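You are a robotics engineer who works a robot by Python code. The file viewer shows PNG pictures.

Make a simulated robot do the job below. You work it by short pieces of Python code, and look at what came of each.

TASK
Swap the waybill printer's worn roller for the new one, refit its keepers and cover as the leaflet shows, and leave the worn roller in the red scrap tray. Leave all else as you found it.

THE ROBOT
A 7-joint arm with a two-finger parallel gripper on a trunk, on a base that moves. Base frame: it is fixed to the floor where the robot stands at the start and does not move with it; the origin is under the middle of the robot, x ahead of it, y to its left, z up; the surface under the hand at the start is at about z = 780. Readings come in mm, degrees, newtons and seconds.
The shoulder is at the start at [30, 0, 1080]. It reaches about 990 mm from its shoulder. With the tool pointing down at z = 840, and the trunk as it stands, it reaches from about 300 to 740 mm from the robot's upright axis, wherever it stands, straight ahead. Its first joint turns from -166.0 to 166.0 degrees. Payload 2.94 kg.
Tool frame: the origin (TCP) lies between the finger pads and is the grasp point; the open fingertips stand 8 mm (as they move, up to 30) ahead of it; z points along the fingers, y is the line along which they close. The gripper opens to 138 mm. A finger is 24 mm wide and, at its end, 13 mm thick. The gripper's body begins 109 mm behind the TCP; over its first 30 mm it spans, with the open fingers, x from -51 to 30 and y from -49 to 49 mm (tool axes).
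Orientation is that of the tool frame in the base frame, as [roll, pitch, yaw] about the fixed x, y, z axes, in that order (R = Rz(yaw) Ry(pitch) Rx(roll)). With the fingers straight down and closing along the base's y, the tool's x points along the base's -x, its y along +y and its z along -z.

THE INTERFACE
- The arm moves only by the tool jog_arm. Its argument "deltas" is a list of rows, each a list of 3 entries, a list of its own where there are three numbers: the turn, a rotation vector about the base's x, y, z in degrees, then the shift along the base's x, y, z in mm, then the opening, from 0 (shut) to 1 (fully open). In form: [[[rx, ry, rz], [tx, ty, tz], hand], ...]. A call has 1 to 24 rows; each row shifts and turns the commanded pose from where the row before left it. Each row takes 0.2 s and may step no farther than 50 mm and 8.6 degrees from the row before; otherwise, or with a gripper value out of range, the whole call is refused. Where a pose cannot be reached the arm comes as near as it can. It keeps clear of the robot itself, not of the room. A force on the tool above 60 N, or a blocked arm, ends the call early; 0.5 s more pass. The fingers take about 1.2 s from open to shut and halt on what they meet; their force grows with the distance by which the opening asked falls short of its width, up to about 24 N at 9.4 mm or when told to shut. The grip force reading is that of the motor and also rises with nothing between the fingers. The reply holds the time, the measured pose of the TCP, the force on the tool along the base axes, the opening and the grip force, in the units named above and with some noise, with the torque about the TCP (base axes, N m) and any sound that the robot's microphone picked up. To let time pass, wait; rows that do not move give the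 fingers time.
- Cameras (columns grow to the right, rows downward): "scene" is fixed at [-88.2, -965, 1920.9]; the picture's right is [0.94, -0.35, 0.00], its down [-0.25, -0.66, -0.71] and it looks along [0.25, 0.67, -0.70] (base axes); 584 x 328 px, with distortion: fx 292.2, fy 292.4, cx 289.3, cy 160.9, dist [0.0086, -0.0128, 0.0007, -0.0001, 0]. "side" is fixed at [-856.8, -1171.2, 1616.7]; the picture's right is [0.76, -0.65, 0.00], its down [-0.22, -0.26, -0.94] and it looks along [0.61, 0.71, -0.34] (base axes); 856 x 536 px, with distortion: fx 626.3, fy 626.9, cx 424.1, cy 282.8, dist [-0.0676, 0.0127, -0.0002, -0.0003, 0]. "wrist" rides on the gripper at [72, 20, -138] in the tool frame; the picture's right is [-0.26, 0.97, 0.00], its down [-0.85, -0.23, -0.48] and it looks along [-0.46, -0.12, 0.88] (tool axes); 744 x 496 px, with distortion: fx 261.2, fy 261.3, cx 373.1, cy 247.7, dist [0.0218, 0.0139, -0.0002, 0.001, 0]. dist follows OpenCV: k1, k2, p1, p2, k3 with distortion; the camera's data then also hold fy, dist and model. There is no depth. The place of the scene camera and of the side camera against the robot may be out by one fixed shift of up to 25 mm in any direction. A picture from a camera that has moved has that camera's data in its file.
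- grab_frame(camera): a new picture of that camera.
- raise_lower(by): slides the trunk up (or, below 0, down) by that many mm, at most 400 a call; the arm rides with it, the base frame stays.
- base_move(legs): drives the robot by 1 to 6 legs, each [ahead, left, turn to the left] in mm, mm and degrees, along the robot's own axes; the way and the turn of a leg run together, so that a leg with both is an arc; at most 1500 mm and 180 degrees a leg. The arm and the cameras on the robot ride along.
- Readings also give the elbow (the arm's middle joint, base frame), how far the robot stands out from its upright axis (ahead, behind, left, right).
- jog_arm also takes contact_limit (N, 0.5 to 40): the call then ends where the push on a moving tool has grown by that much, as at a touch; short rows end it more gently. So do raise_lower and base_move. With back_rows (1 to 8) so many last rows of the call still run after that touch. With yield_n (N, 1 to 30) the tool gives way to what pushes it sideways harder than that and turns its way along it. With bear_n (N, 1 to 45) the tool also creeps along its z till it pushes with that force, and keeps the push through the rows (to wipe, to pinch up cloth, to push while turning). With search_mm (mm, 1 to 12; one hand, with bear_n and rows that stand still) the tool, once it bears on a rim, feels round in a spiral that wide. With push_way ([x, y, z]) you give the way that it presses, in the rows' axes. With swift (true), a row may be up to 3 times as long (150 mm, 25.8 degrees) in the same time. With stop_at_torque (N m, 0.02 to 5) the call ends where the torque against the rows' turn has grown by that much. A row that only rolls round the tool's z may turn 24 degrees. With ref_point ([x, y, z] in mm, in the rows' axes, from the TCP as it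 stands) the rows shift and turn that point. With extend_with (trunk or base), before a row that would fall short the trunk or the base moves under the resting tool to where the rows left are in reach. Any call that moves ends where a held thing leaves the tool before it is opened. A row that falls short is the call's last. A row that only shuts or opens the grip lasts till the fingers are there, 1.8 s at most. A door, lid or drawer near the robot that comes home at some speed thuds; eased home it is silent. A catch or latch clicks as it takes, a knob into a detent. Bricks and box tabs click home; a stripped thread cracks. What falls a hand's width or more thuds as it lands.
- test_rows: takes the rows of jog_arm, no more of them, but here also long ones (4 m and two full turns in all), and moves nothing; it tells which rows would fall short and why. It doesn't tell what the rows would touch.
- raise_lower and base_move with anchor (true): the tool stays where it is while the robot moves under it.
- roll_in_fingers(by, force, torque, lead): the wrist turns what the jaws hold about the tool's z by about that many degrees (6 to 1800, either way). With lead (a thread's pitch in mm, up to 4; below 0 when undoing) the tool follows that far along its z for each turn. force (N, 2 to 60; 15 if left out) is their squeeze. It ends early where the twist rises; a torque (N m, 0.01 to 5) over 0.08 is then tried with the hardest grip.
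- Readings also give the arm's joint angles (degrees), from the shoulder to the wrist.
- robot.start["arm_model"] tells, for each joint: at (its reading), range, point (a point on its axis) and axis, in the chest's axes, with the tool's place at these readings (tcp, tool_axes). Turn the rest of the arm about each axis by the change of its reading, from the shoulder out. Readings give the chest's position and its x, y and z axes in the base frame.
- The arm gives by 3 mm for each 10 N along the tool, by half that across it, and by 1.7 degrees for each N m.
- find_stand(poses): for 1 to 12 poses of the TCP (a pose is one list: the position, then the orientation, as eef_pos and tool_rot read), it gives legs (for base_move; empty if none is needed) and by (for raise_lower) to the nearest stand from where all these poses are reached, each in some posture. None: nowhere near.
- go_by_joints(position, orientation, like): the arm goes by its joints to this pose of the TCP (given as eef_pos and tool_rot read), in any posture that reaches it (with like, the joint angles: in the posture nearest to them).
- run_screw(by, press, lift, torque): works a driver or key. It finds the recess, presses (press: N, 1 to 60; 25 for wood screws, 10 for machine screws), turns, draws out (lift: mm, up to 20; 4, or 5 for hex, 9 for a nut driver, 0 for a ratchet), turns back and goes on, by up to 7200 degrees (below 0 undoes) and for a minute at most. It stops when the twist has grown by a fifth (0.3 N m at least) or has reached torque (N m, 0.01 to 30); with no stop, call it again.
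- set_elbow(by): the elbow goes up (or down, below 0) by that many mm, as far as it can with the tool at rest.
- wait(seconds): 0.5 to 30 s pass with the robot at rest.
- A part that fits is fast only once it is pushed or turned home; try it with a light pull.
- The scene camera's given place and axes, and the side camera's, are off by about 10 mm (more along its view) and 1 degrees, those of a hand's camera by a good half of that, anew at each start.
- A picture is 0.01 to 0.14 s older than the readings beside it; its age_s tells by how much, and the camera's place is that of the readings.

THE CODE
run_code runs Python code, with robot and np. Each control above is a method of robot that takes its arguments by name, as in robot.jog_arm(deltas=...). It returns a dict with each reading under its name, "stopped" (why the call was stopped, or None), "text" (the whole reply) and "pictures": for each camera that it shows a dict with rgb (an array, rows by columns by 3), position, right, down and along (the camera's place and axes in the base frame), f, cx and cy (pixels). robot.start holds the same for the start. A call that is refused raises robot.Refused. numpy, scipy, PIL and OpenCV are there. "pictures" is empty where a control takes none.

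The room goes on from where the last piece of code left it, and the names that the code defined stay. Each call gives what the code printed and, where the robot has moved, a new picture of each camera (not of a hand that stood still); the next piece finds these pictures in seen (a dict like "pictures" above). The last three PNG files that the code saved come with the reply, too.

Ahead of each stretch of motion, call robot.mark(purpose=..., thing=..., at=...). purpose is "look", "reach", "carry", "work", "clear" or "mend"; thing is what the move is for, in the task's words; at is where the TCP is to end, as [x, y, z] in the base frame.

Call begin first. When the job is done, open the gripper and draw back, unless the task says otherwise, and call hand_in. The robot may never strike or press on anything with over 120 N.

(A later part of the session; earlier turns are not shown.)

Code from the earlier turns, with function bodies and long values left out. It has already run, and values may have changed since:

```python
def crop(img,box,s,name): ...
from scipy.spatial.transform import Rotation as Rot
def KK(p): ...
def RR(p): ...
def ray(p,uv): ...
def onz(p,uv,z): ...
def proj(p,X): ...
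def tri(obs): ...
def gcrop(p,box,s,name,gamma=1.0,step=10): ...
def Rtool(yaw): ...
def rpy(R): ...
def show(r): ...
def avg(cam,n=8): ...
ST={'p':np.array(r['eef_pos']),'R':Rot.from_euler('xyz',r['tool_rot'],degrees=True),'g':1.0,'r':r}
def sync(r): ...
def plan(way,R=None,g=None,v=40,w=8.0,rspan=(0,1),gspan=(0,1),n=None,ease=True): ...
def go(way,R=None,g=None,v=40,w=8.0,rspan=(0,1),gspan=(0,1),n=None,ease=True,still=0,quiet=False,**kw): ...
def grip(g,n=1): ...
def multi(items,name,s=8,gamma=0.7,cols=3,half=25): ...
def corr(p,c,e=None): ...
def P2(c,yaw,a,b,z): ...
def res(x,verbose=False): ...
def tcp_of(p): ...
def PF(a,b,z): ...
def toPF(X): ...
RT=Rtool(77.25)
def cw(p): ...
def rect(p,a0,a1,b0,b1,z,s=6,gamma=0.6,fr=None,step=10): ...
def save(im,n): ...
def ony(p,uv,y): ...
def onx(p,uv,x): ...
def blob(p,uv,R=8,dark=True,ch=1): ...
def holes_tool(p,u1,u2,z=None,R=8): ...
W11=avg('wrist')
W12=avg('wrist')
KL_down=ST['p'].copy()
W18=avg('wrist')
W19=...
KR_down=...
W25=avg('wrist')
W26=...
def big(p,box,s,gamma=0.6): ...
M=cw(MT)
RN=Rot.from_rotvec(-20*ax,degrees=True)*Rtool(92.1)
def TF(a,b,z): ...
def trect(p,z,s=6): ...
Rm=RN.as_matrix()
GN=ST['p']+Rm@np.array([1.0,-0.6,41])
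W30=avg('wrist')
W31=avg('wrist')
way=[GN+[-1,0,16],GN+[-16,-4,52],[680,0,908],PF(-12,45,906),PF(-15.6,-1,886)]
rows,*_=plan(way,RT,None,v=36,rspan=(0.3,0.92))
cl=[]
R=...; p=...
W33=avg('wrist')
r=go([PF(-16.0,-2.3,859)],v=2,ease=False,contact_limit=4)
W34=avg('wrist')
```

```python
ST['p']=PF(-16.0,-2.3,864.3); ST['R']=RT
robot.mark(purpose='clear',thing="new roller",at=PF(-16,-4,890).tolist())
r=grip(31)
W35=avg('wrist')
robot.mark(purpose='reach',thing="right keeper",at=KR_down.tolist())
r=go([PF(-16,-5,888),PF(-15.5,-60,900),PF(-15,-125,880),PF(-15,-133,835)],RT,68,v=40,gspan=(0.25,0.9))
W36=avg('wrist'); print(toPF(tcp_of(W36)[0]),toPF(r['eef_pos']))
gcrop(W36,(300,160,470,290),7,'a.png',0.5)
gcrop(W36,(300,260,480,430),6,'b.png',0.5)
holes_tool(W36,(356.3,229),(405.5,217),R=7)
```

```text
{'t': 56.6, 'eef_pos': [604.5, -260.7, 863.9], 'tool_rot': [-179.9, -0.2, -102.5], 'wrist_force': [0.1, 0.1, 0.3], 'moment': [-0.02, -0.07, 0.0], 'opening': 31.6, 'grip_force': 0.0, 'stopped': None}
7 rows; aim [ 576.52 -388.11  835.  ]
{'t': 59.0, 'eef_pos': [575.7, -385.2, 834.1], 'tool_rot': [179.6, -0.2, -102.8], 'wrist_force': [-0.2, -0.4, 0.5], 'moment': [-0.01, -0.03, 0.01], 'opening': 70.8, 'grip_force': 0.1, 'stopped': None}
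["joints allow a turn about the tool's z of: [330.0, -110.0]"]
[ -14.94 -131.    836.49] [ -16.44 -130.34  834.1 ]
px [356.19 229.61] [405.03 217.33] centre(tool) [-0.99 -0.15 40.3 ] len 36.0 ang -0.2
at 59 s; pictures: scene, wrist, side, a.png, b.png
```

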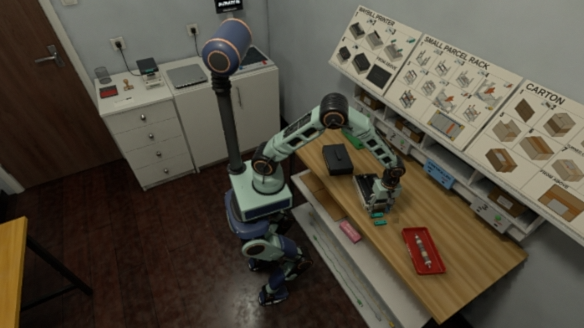

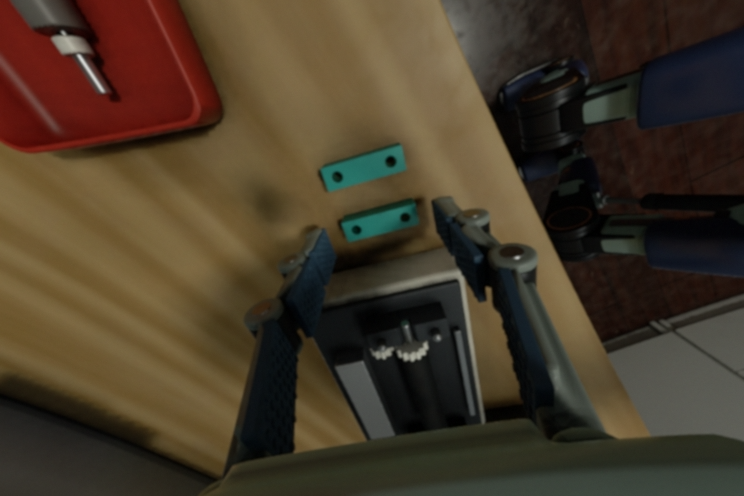

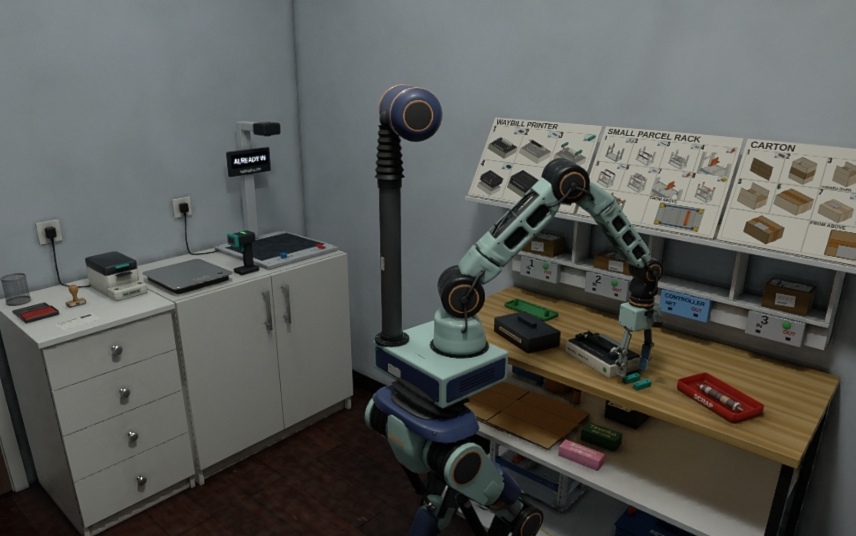

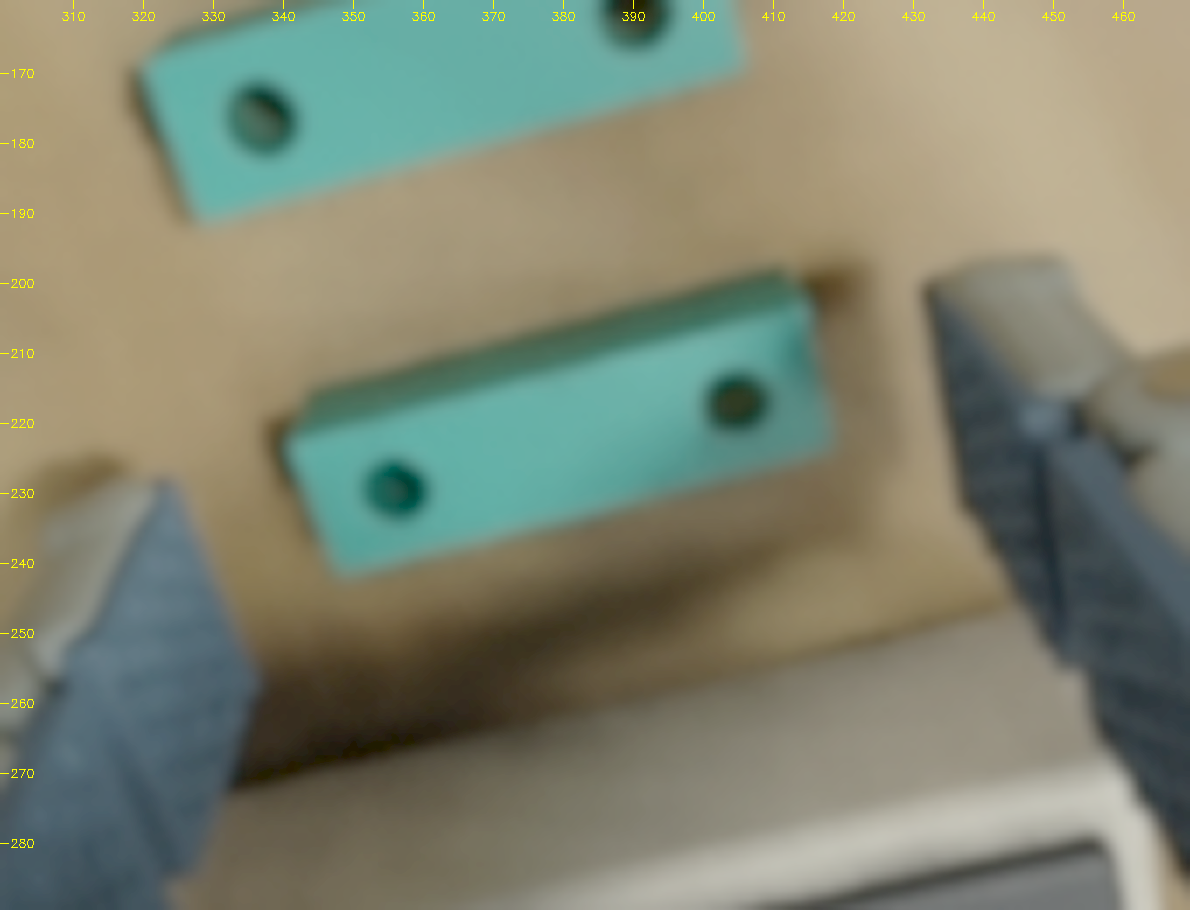

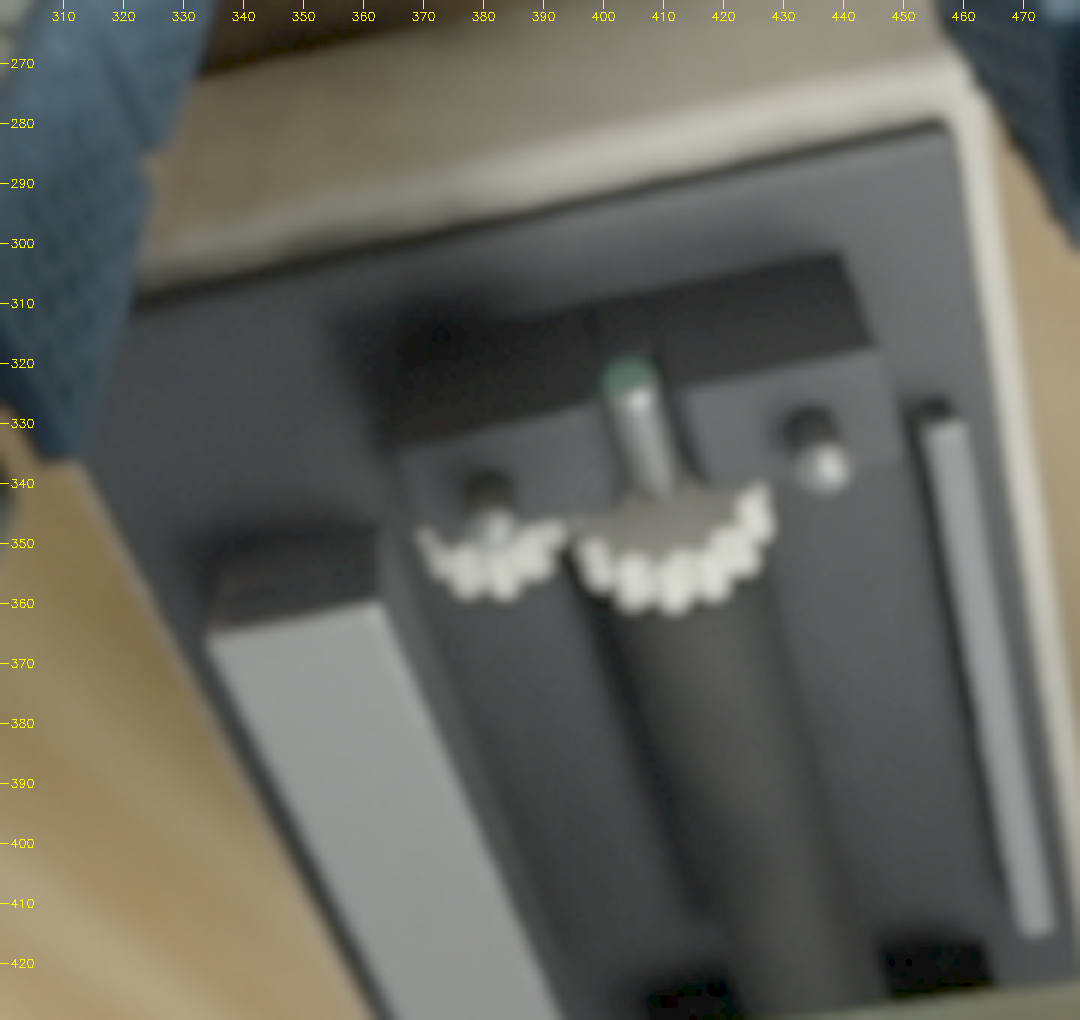

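```python
r=go([PF(-15,-133,810)],RT,65,v=14)
W37=avg('wrist'); holes_tool(W37,(354.4,246.3),(409.9,232.7))
r=grip(0)
W38=avg('wrist')
if 50<r['opening']<57:
    robot.mark(purpose='carry',thing="right keeper",at=PF(-16,-69.7,873).tolist())
    r=go([PF(-15,-132,862),PF(-15.5,-105,895),PF(-16,-69.7,895)],RT,v=32)
    W39=avg('wrist'); print(toPF(tcp_of(W39)[0]),toPF(r['eef_pos']))
    def trect2(p,z,s=9,b0=-40,b1=25): return rect(dict(M,rgb=p['rgb']),-45,45,b0,b1,z,s=s,fr=lambda a,b,zz:np.array([-b,-a,zz],float),gamma=0.5)
    save(np.hstack([trect2(W39,14.3),trect2(W19,14.3)]),'a.png')
    save(np.hstack([trect2(W39,50),trect2(W19,50)]),'b.png')
```

```text
2 rows; aim [ 576.52 -388.11  810.  ]
{'t': 59.9, 'eef_pos': [576.3, -386.1, 810.0], 'tool_rot': [179.6, -0.2, -102.8], 'wrist_force': [0.0, -0.5, -0.6], 'moment': [-0.01, 0.0, -0.04], 'opening': 64.8, 'grip_force': 0.1, 'stopped': None}
["joints allow a turn about the tool's z of: [330.0, -110.0]"]
px [354.03 245.61] [409.47 231.65] centre(tool) [-0.6  -0.09 15.  ] len 36.01 ang 0.27
{'t': 60.8, 'eef_pos': [576.2, -386.5, 810.1], 'tool_rot': [179.9, 0.1, -102.9], 'wrist_force': [0.3, -0.1, 0.4], 'moment': [0.02, -0.01, -0.04], 'opening': 54.2, 'grip_force': 23.6, 'stopped': None}
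6 rows; aim [ 589.51 -326.15  895.  ]
{'t': 62.4, 'eef_pos': [589.6, -325.6, 895.1], 'tool_rot': [180.0, -0.2, -102.9], 'wrist_force': [-0.2, 0.3, -0.6], 'moment': [-0.02, 0.02, 0.0], 'opening': 54.2, 'grip_force': 23.9, 'stopped': None}
["joints allow a turn about the tool's z of: [320.0, -120.0]"]
[-14.55 -69.63 895.86] [-16.04 -69.14 895.1 ]
at 62 s; pictures: scene, wrist, side, a.png, b.png
```

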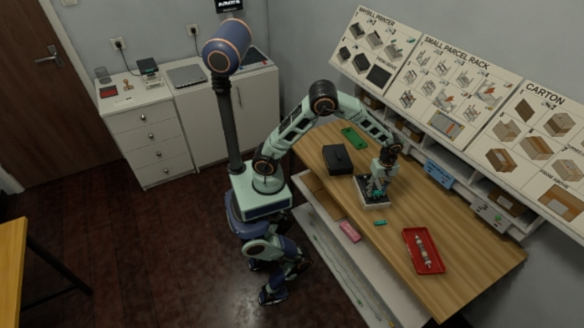

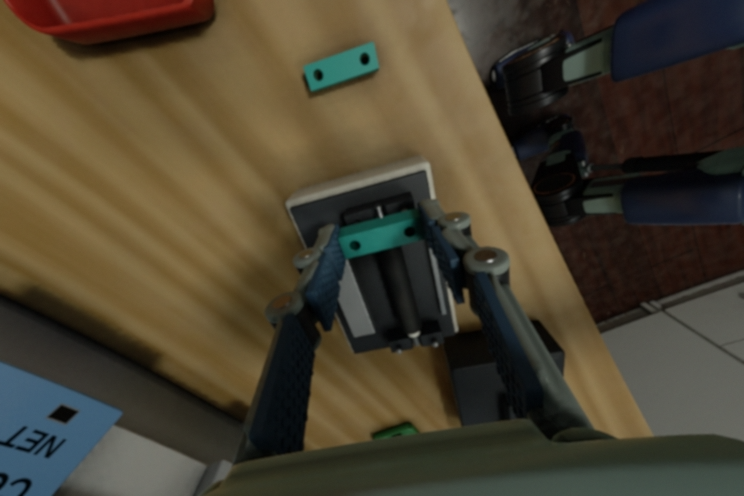

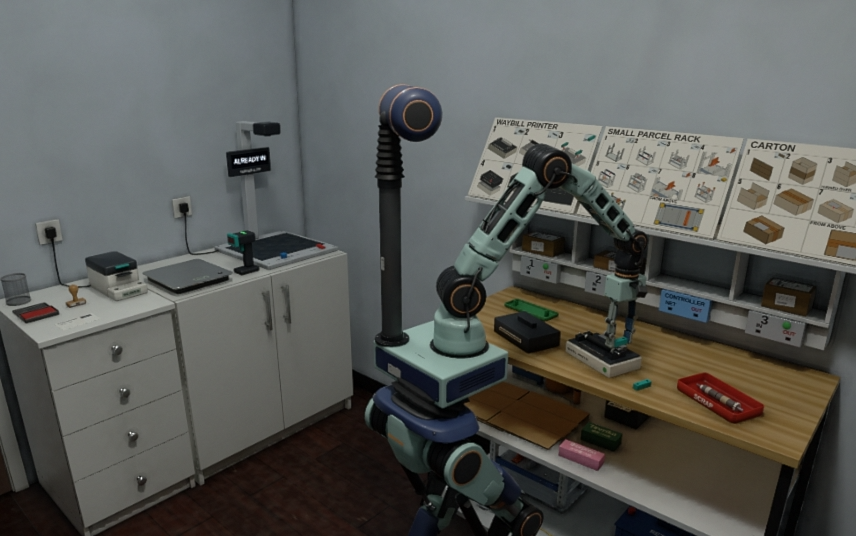

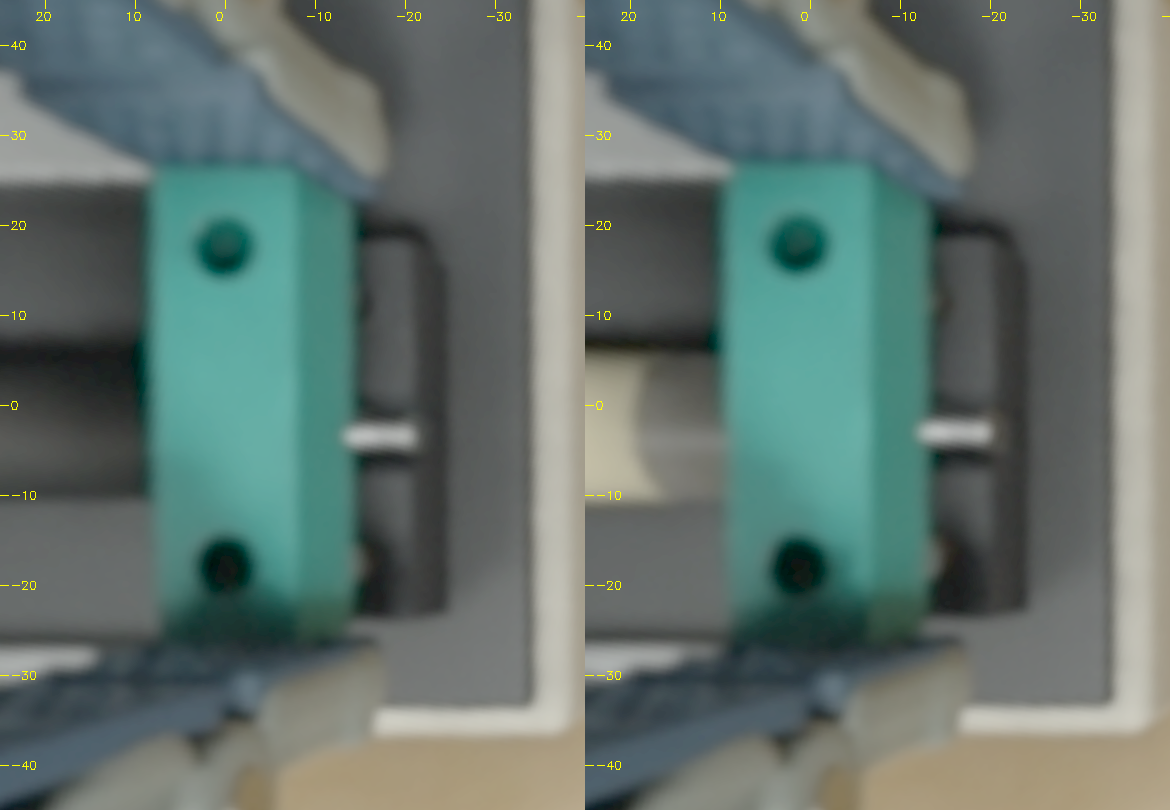

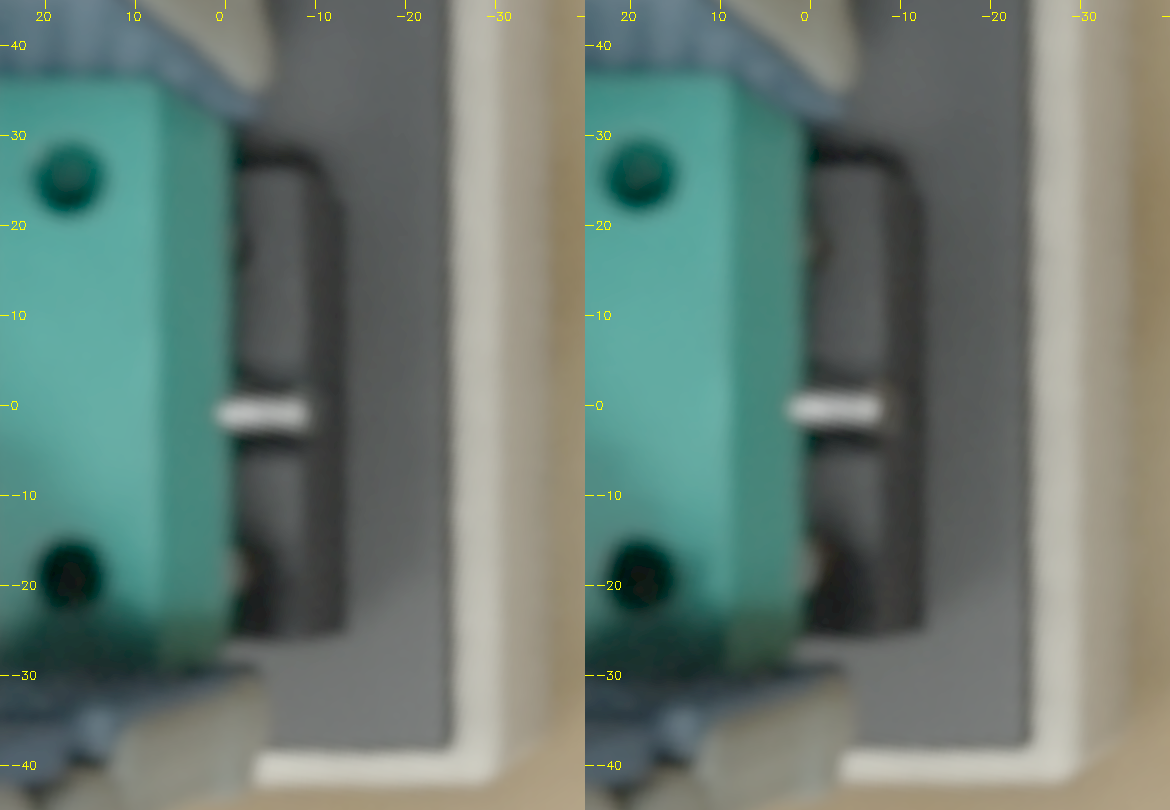

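```python
r=go([PF(-16.2,-69.5,886)],RT,n=1,quiet=True)
robot.mark(purpose='work',thing="right keeper",at=PF(-16.2,-69.5,873).tolist())
r=go([PF(-16.2,-69.5,866)],v=2,ease=False,contact_limit=18)
W40=avg('wrist'); print(toPF(tcp_of(W40)[0]),toPF(r['eef_pos']))
save(np.hstack([trect2(W40,14.3),trect2(W18,14.3)]),'a.png')
```

```text
10 rows; aim [ 589.36 -325.91  866.  ]
{'t': 65.9, 'eef_pos': [589.5, -326.5, 874.9], 'tool_rot': [179.9, 0.1, -102.9], 'wrist_force': [-0.7, 1.0, 1.6], 'moment': [0.03, 0.0, -0.01], 'opening': 54.2, 'grip_force': 23.5, 'stopped': "stopped in row 10: the force on the tool changed by as much as was asked; the commanded pose now lies on the row's line, as far along as the tool got"}
["joints allow a turn about the tool's z of: [320.0, -120.0]", 'heard: snap', "stopped in row 10: the force on the tool changed by as much as was asked; the commanded pose now lies on the row's line, as far along as the tool got"]
[-15.17 -69.71 874.27] [-15.93 -70.04 874.9 ]
at 66 s; pictures: scene, wrist, side, a.png
```

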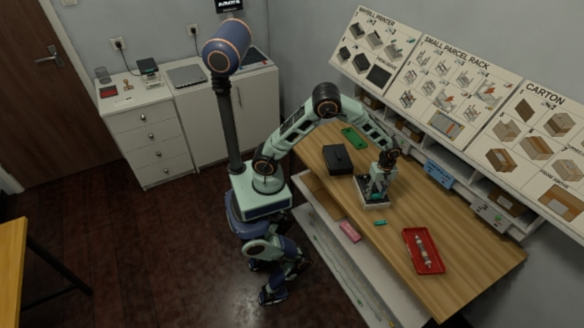

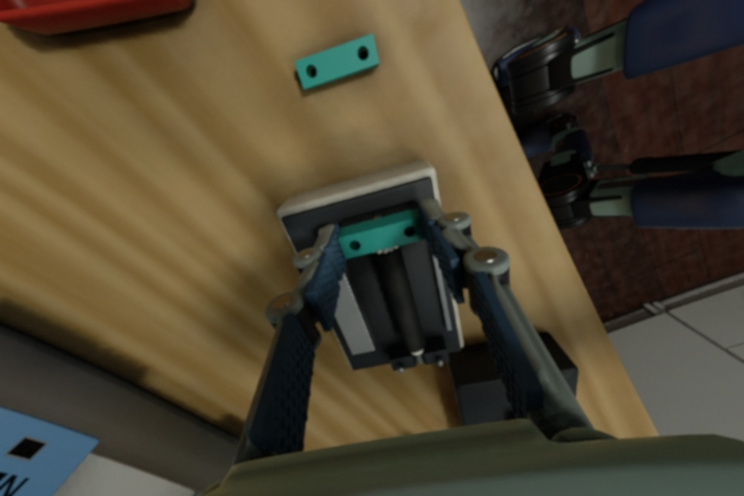

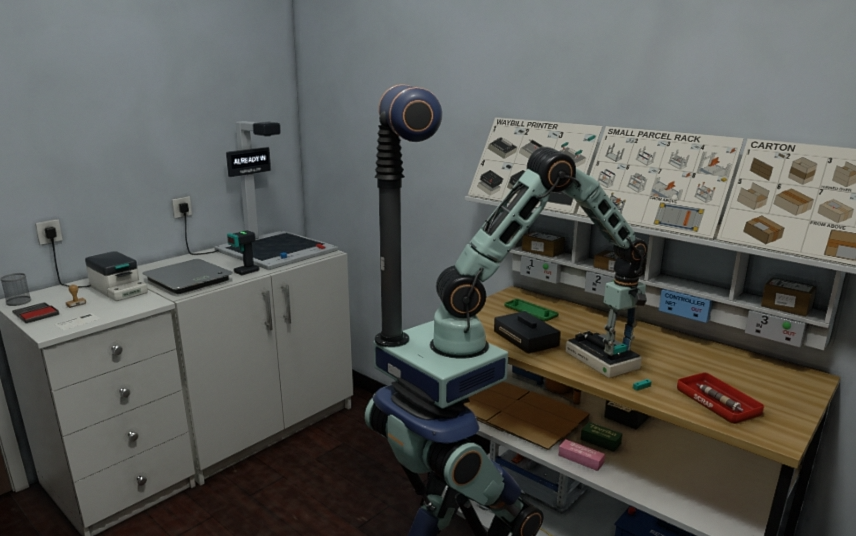

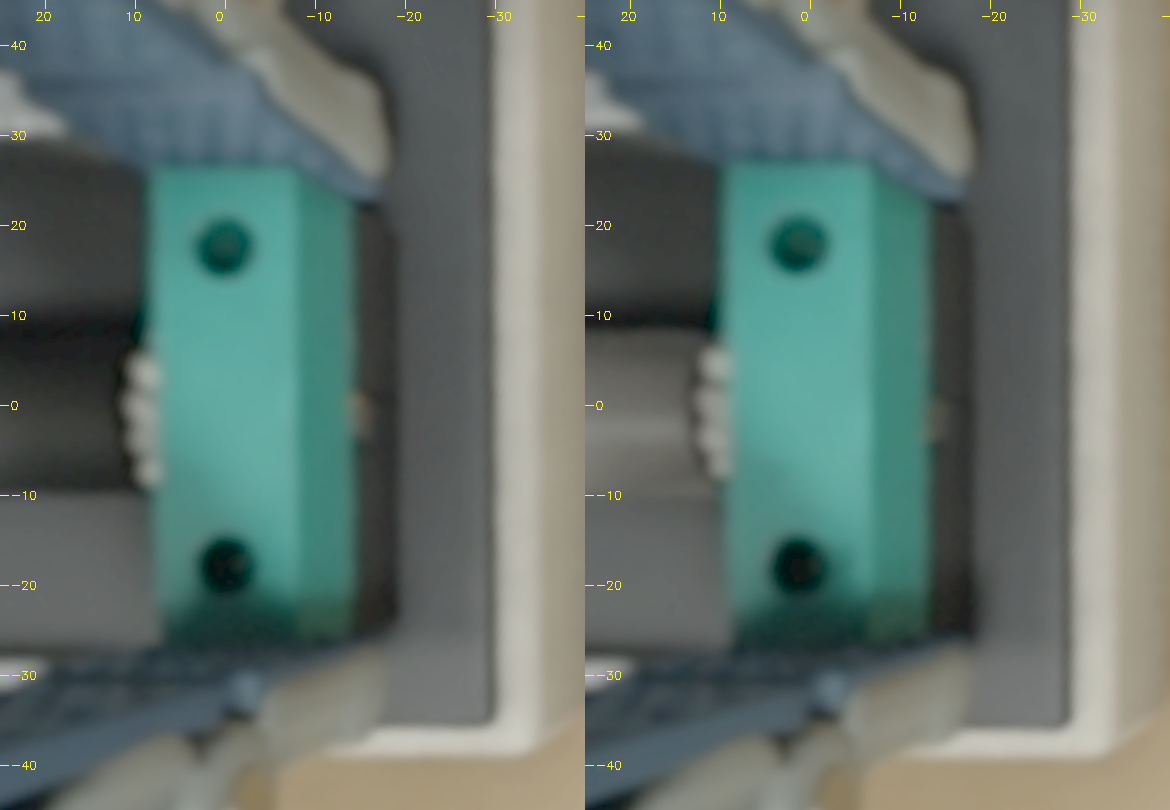

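```python
ST['p']=PF(-16.2,-69.5,874.2); ST['R']=RT
robot.mark(purpose='clear',thing="right keeper",at=PF(-16,-75,892).tolist())
r=grip(68)
W41=avg('wrist')
robot.mark(purpose='reach',thing="left keeper",at=KL_down.tolist())
r=go([PF(-16,-76,892),PF(-15.5,-130,886),PF(-15,-170,855),PF(-15,-172,834)],RT,v=36)
W42=avg('wrist'); print(toPF(tcp_of(W42)[0]),toPF(r['eef_pos']))
gcrop(W42,(300,160,470,290),7,'a.png',0.5)
gcrop(W42,(300,300,490,440),6,'b.png',0.5)
c,ang=holes_tool(W42,(356.3,229),(405.5,217),R=7)
```

```text
{'t': 66.7, 'eef_pos': [589.7, -325.5, 873.8], 'tool_rot': [179.8, 0.1, -102.9], 'wrist_force': [0.2, 0.6, -0.5], 'moment': [0.04, 0.0, 0.0], 'opening': 68.4, 'grip_force': 0.1, 'stopped': None}
6 rows; aim [ 567.91 -426.15  834.  ]
{'t': 68.2, 'eef_pos': [567.9, -426.6, 833.1], 'tool_rot': [179.8, 0.1, -102.9], 'wrist_force': [-0.4, 0.4, -0.9], 'moment': [0.01, 0.0, -0.02], 'opening': 68.4, 'grip_force': 0.1, 'stopped': None}
["joints allow a turn about the tool's z of: [330.0, -110.0]"]
[ -14.7  -172.77  833.89] [ -14.91 -172.44  833.1 ]
px [356.29 231.04] [405.47 218.5 ] centre(tool) [-1.26 -0.08 38.5 ] len 36.0 ang 0.03
at 68 s; pictures: scene, wrist, side, a.png, b.png
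```

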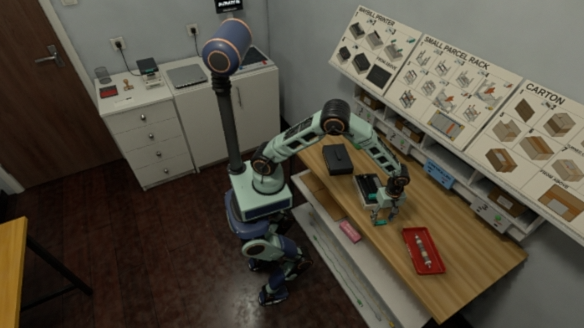

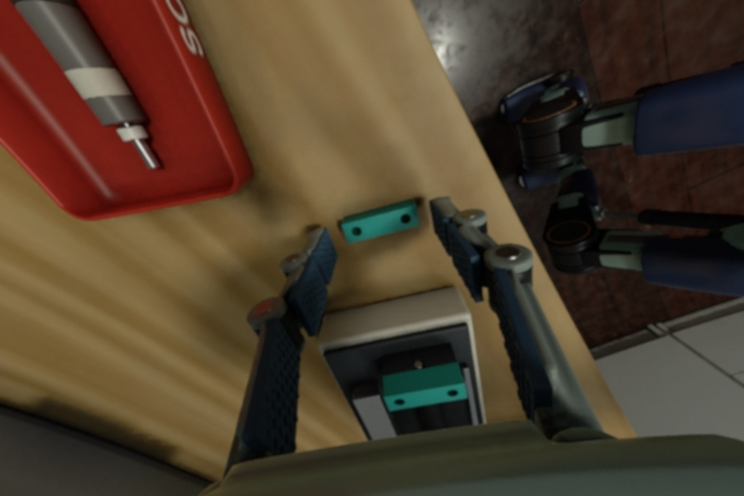

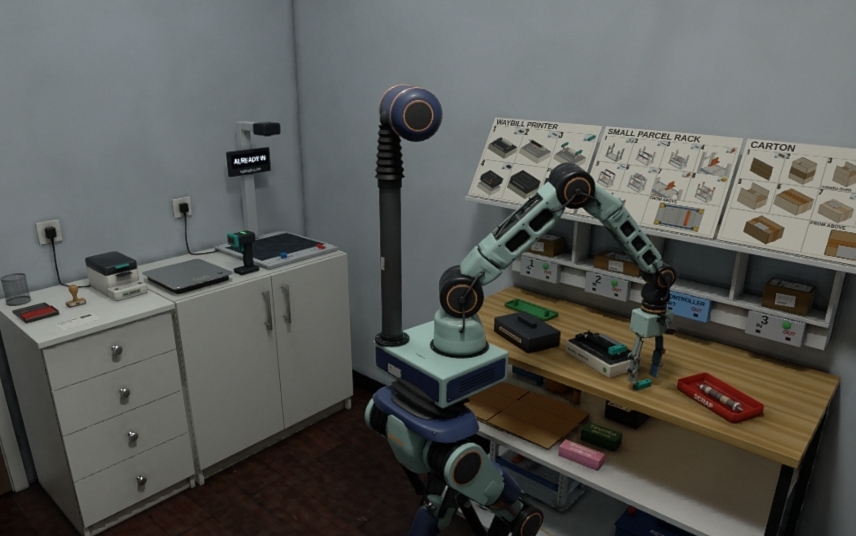

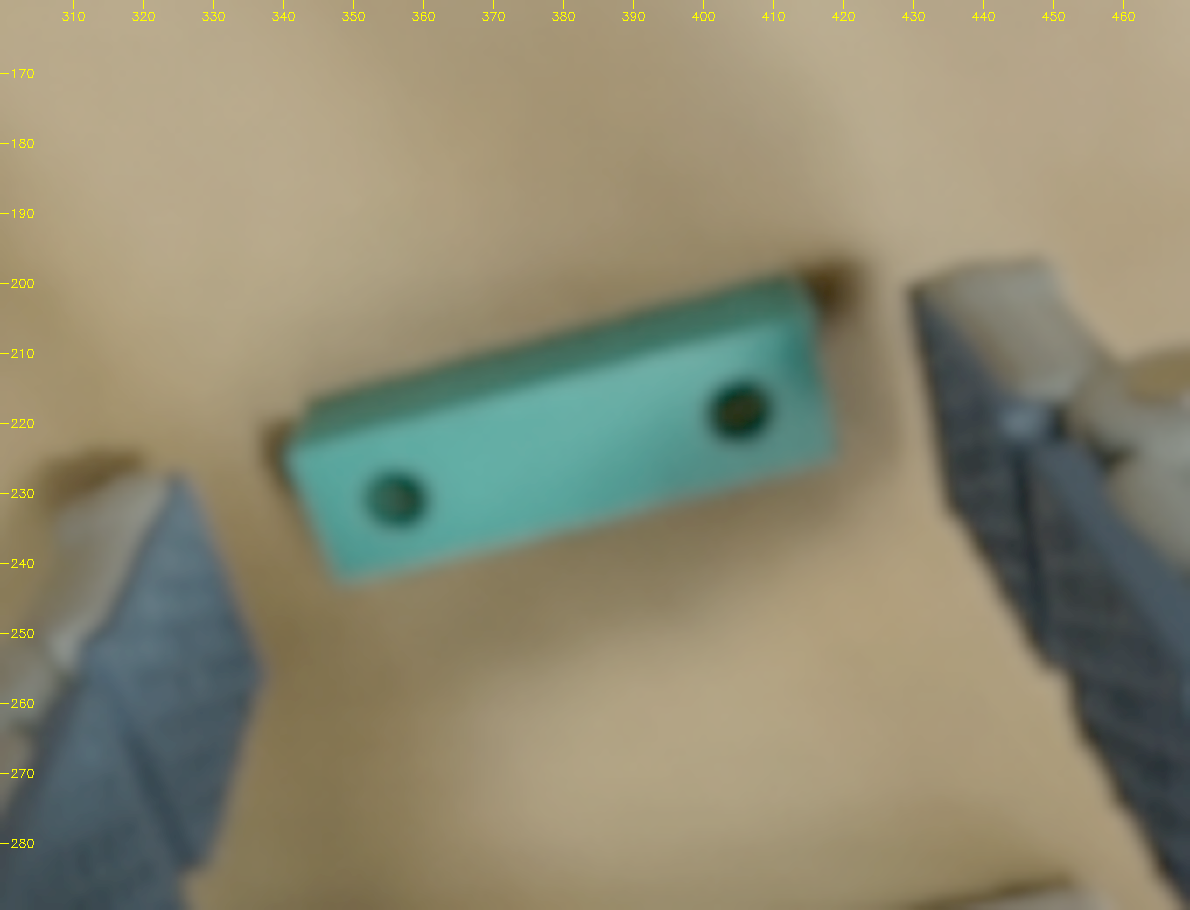

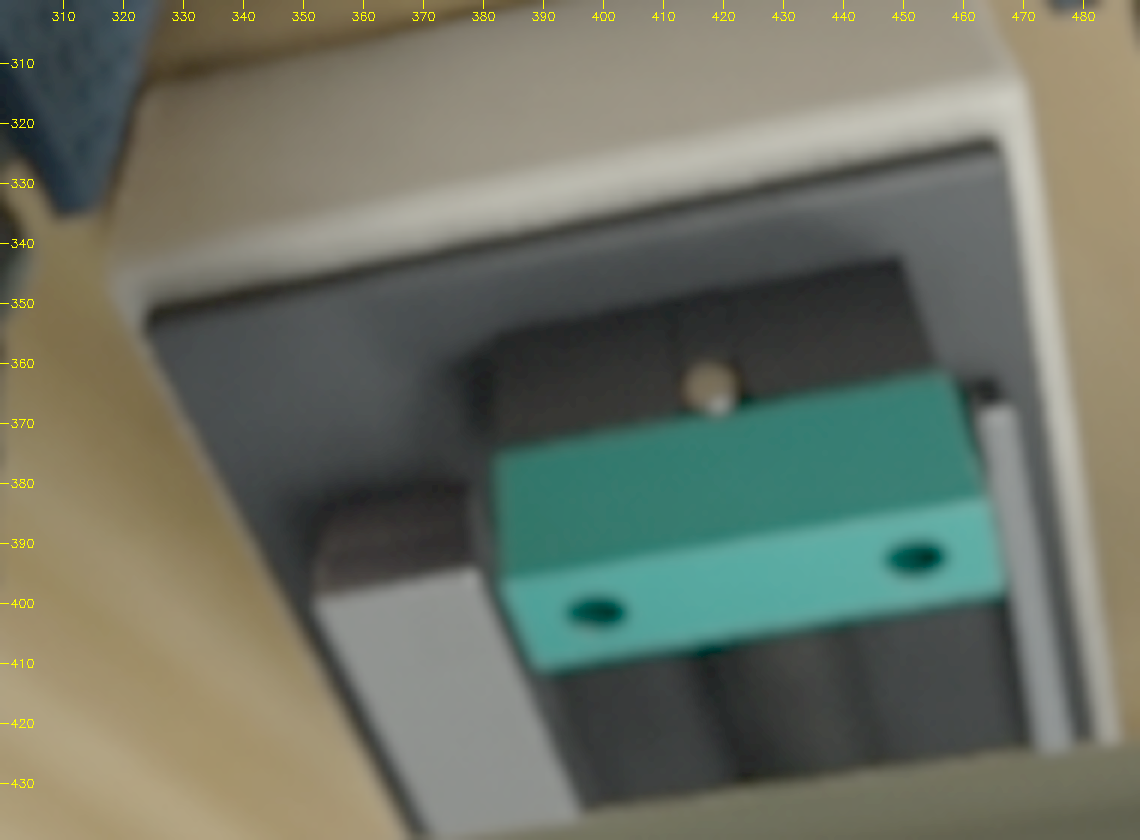

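```python
r=go([PF(-15,-172,810.2)],RT,65,v=14)
W43=avg('wrist'); holes_tool(W43,(354.4,246.3),(409.9,232.7))
r=grip(0)
W44=avg('wrist')
if 50<r['opening']<57:
    robot.mark(purpose='carry',thing="left keeper",at=PF(-16.3,70.5,873).tolist())
    r=go([PF(-15,-166,865),PF(-15.5,-110,903),PF(-16,10,906),PF(-16.3,70.5,898)],RT,v=45)
    W45=avg('wrist'); print(toPF(tcp_of(W45)[0]),toPF(r['eef_pos']))
    save(np.hstack([trect2(W45,14.3),trect2(W12,14.3)]),'a.png')
    save(np.hstack([trect2(W45,54),trect2(W12,54)]),'b.png')
```

```text
2 rows; aim [ 567.91 -426.15  810.2 ]
{'t': 69.0, 'eef_pos': [567.9, -425.1, 809.4], 'tool_rot': [179.8, 0.1, -102.9], 'wrist_force': [-0.1, 0.1, -0.3], 'moment': [-0.01, -0.03, -0.03], 'opening': 65.1, 'grip_force': 0.0, 'stopped': None}
["joints allow a turn about the tool's z of: [330.0, -110.0]"]
px [353.37 247.06] [409.22 232.71] centre(tool) [-0.55 -0.43 13.3 ] len 36.01 ang 0.61
{'t': 70.0, 'eef_pos': [568.1, -425.0, 809.8], 'tool_rot': [179.9, 0.1, -102.9], 'wrist_force': [-0.1, -0.3, -0.4], 'moment': [-0.02, 0.03, -0.03], 'opening': 53.9, 'grip_force': 24.2, 'stopped': None}
9 rows; aim [ 620.16 -189.34  898.  ]
{'t': 72.3, 'eef_pos': [620.4, -189.6, 898.2], 'tool_rot': [179.8, 0.0, -102.9], 'wrist_force': [0.3, -0.3, -1.1], 'moment': [0.02, -0.02, 0.0], 'opening': 53.9, 'grip_force': 24.2, 'stopped': None}
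["joints allow a turn about the tool's z of: [300.0, -140.0]"]
[-16.11  68.61 898.51] [-16.01  70.3  898.2 ]
at 72 s; pictures: scene, wrist, side, a.png, b.png
```

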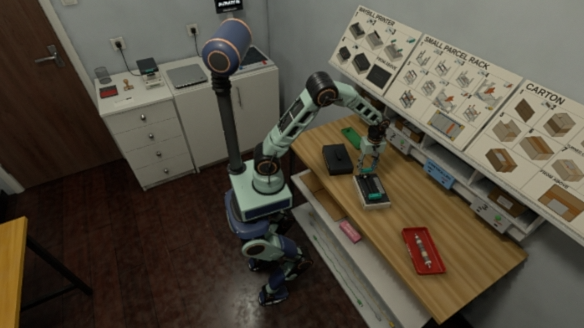

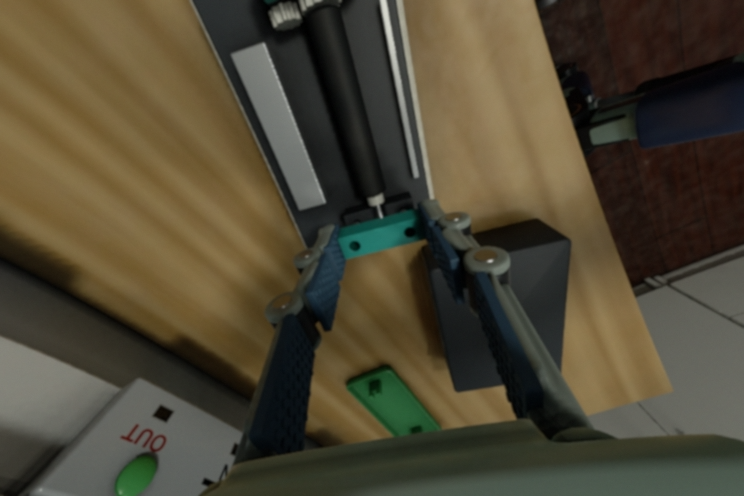

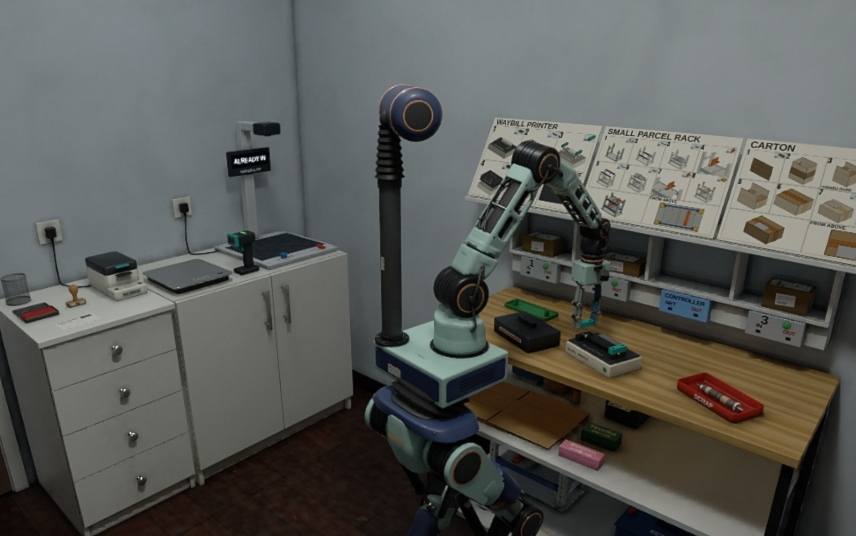

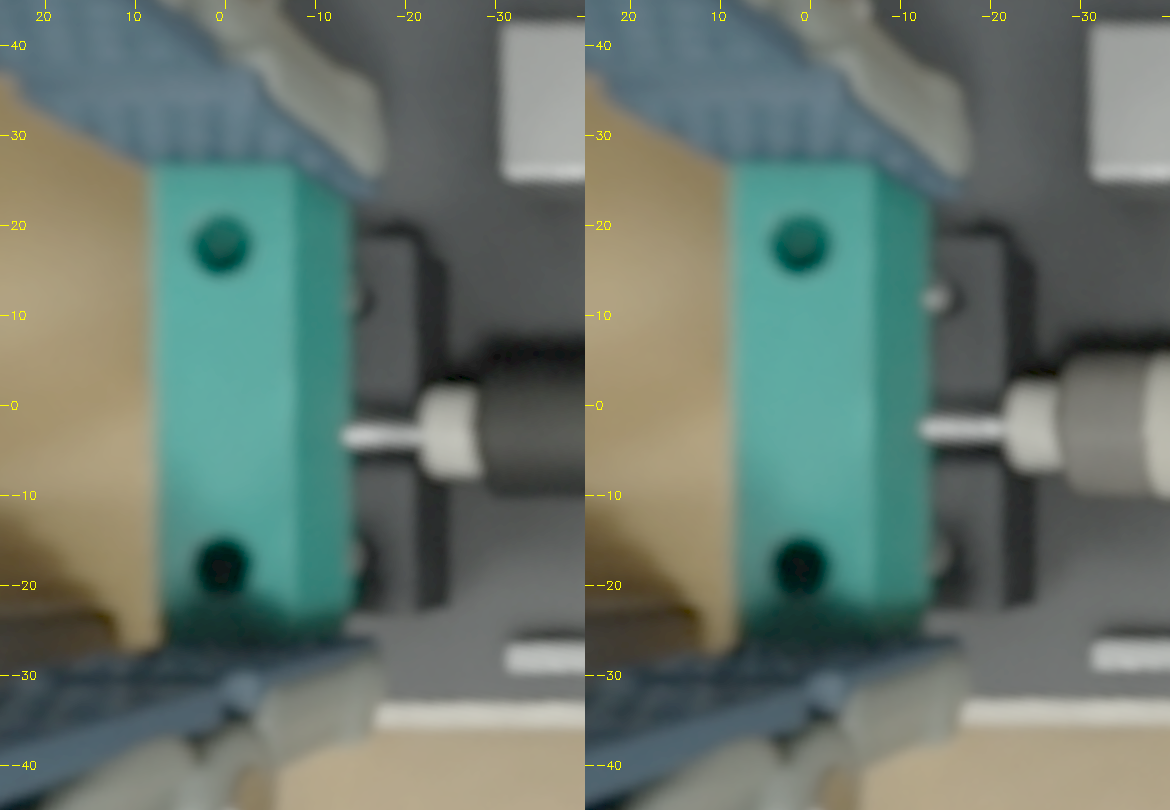

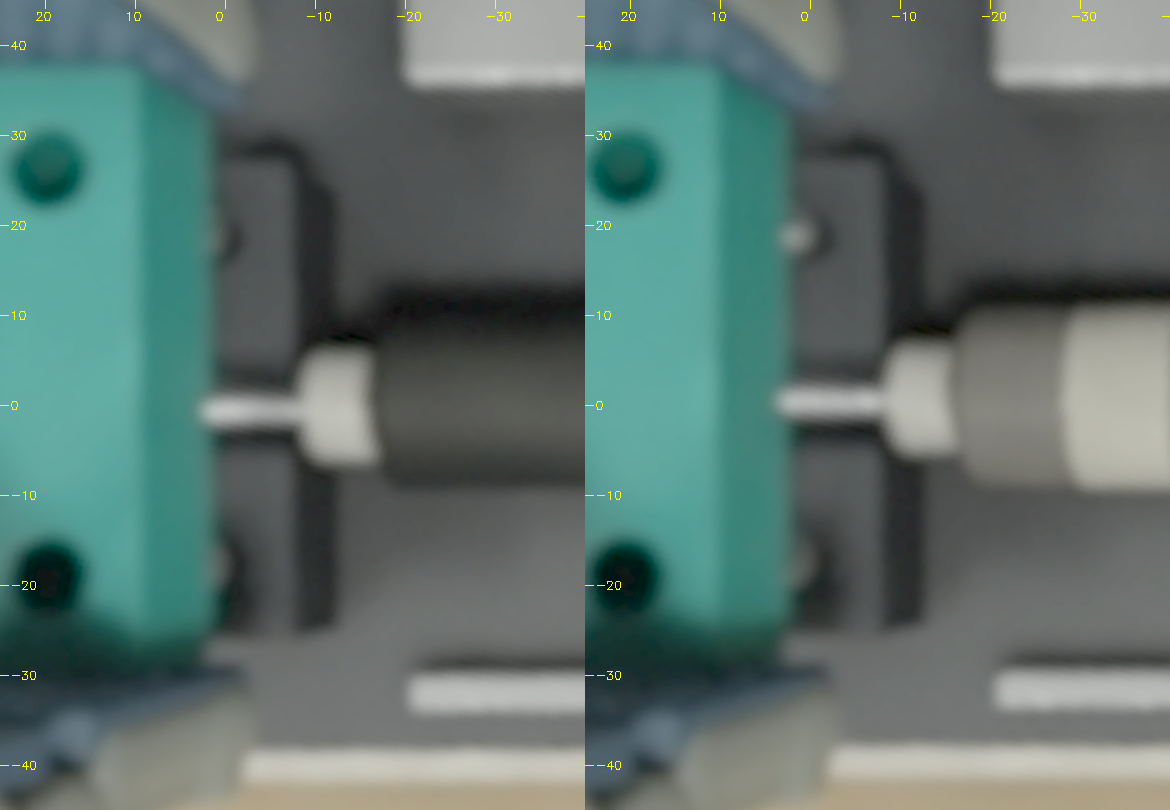

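```python
r=go([PF(-16.4,71.2,885)],RT,n=2,quiet=True)
robot.mark(purpose='work',thing="left keeper",at=PF(-16.4,71.2,873).tolist())
r=go([PF(-16.4,71.2,864)],v=2.1,ease=False,contact_limit=18)
W46=avg('wrist'); print(toPF(tcp_of(W46)[0]),toPF(r['eef_pos']))
save(np.hstack([trect2(W46,14.3),trect2(W11,14.3)]),'a.png')
```

```text
11 rows; aim [ 620.22 -188.64  864.  ]
{'t': 75.9, 'eef_pos': [620.5, -189.2, 873.4], 'tool_rot': [179.8, 0.0, -102.9], 'wrist_force': [-1.0, -2.4, 2.9], 'moment': [-0.09, 0.07, -0.01], 'opening': 53.9, 'grip_force': 24.0, 'stopped': "stopped in row 11: the force on the tool changed by as much as was asked; the commanded pose now lies on the row's line, as far along as the tool got"}
["joints allow a turn about the tool's z of: [300.0, -140.0]", 'heard: snap', "stopped in row 11: the force on the tool changed by as much as was asked; the commanded pose now lies on the row's line, as far along as the tool got"]
[-14.67  70.53 874.22] [-16.    70.71 873.4 ]
at 76 s; pictures: scene, wrist, side, a.png
```

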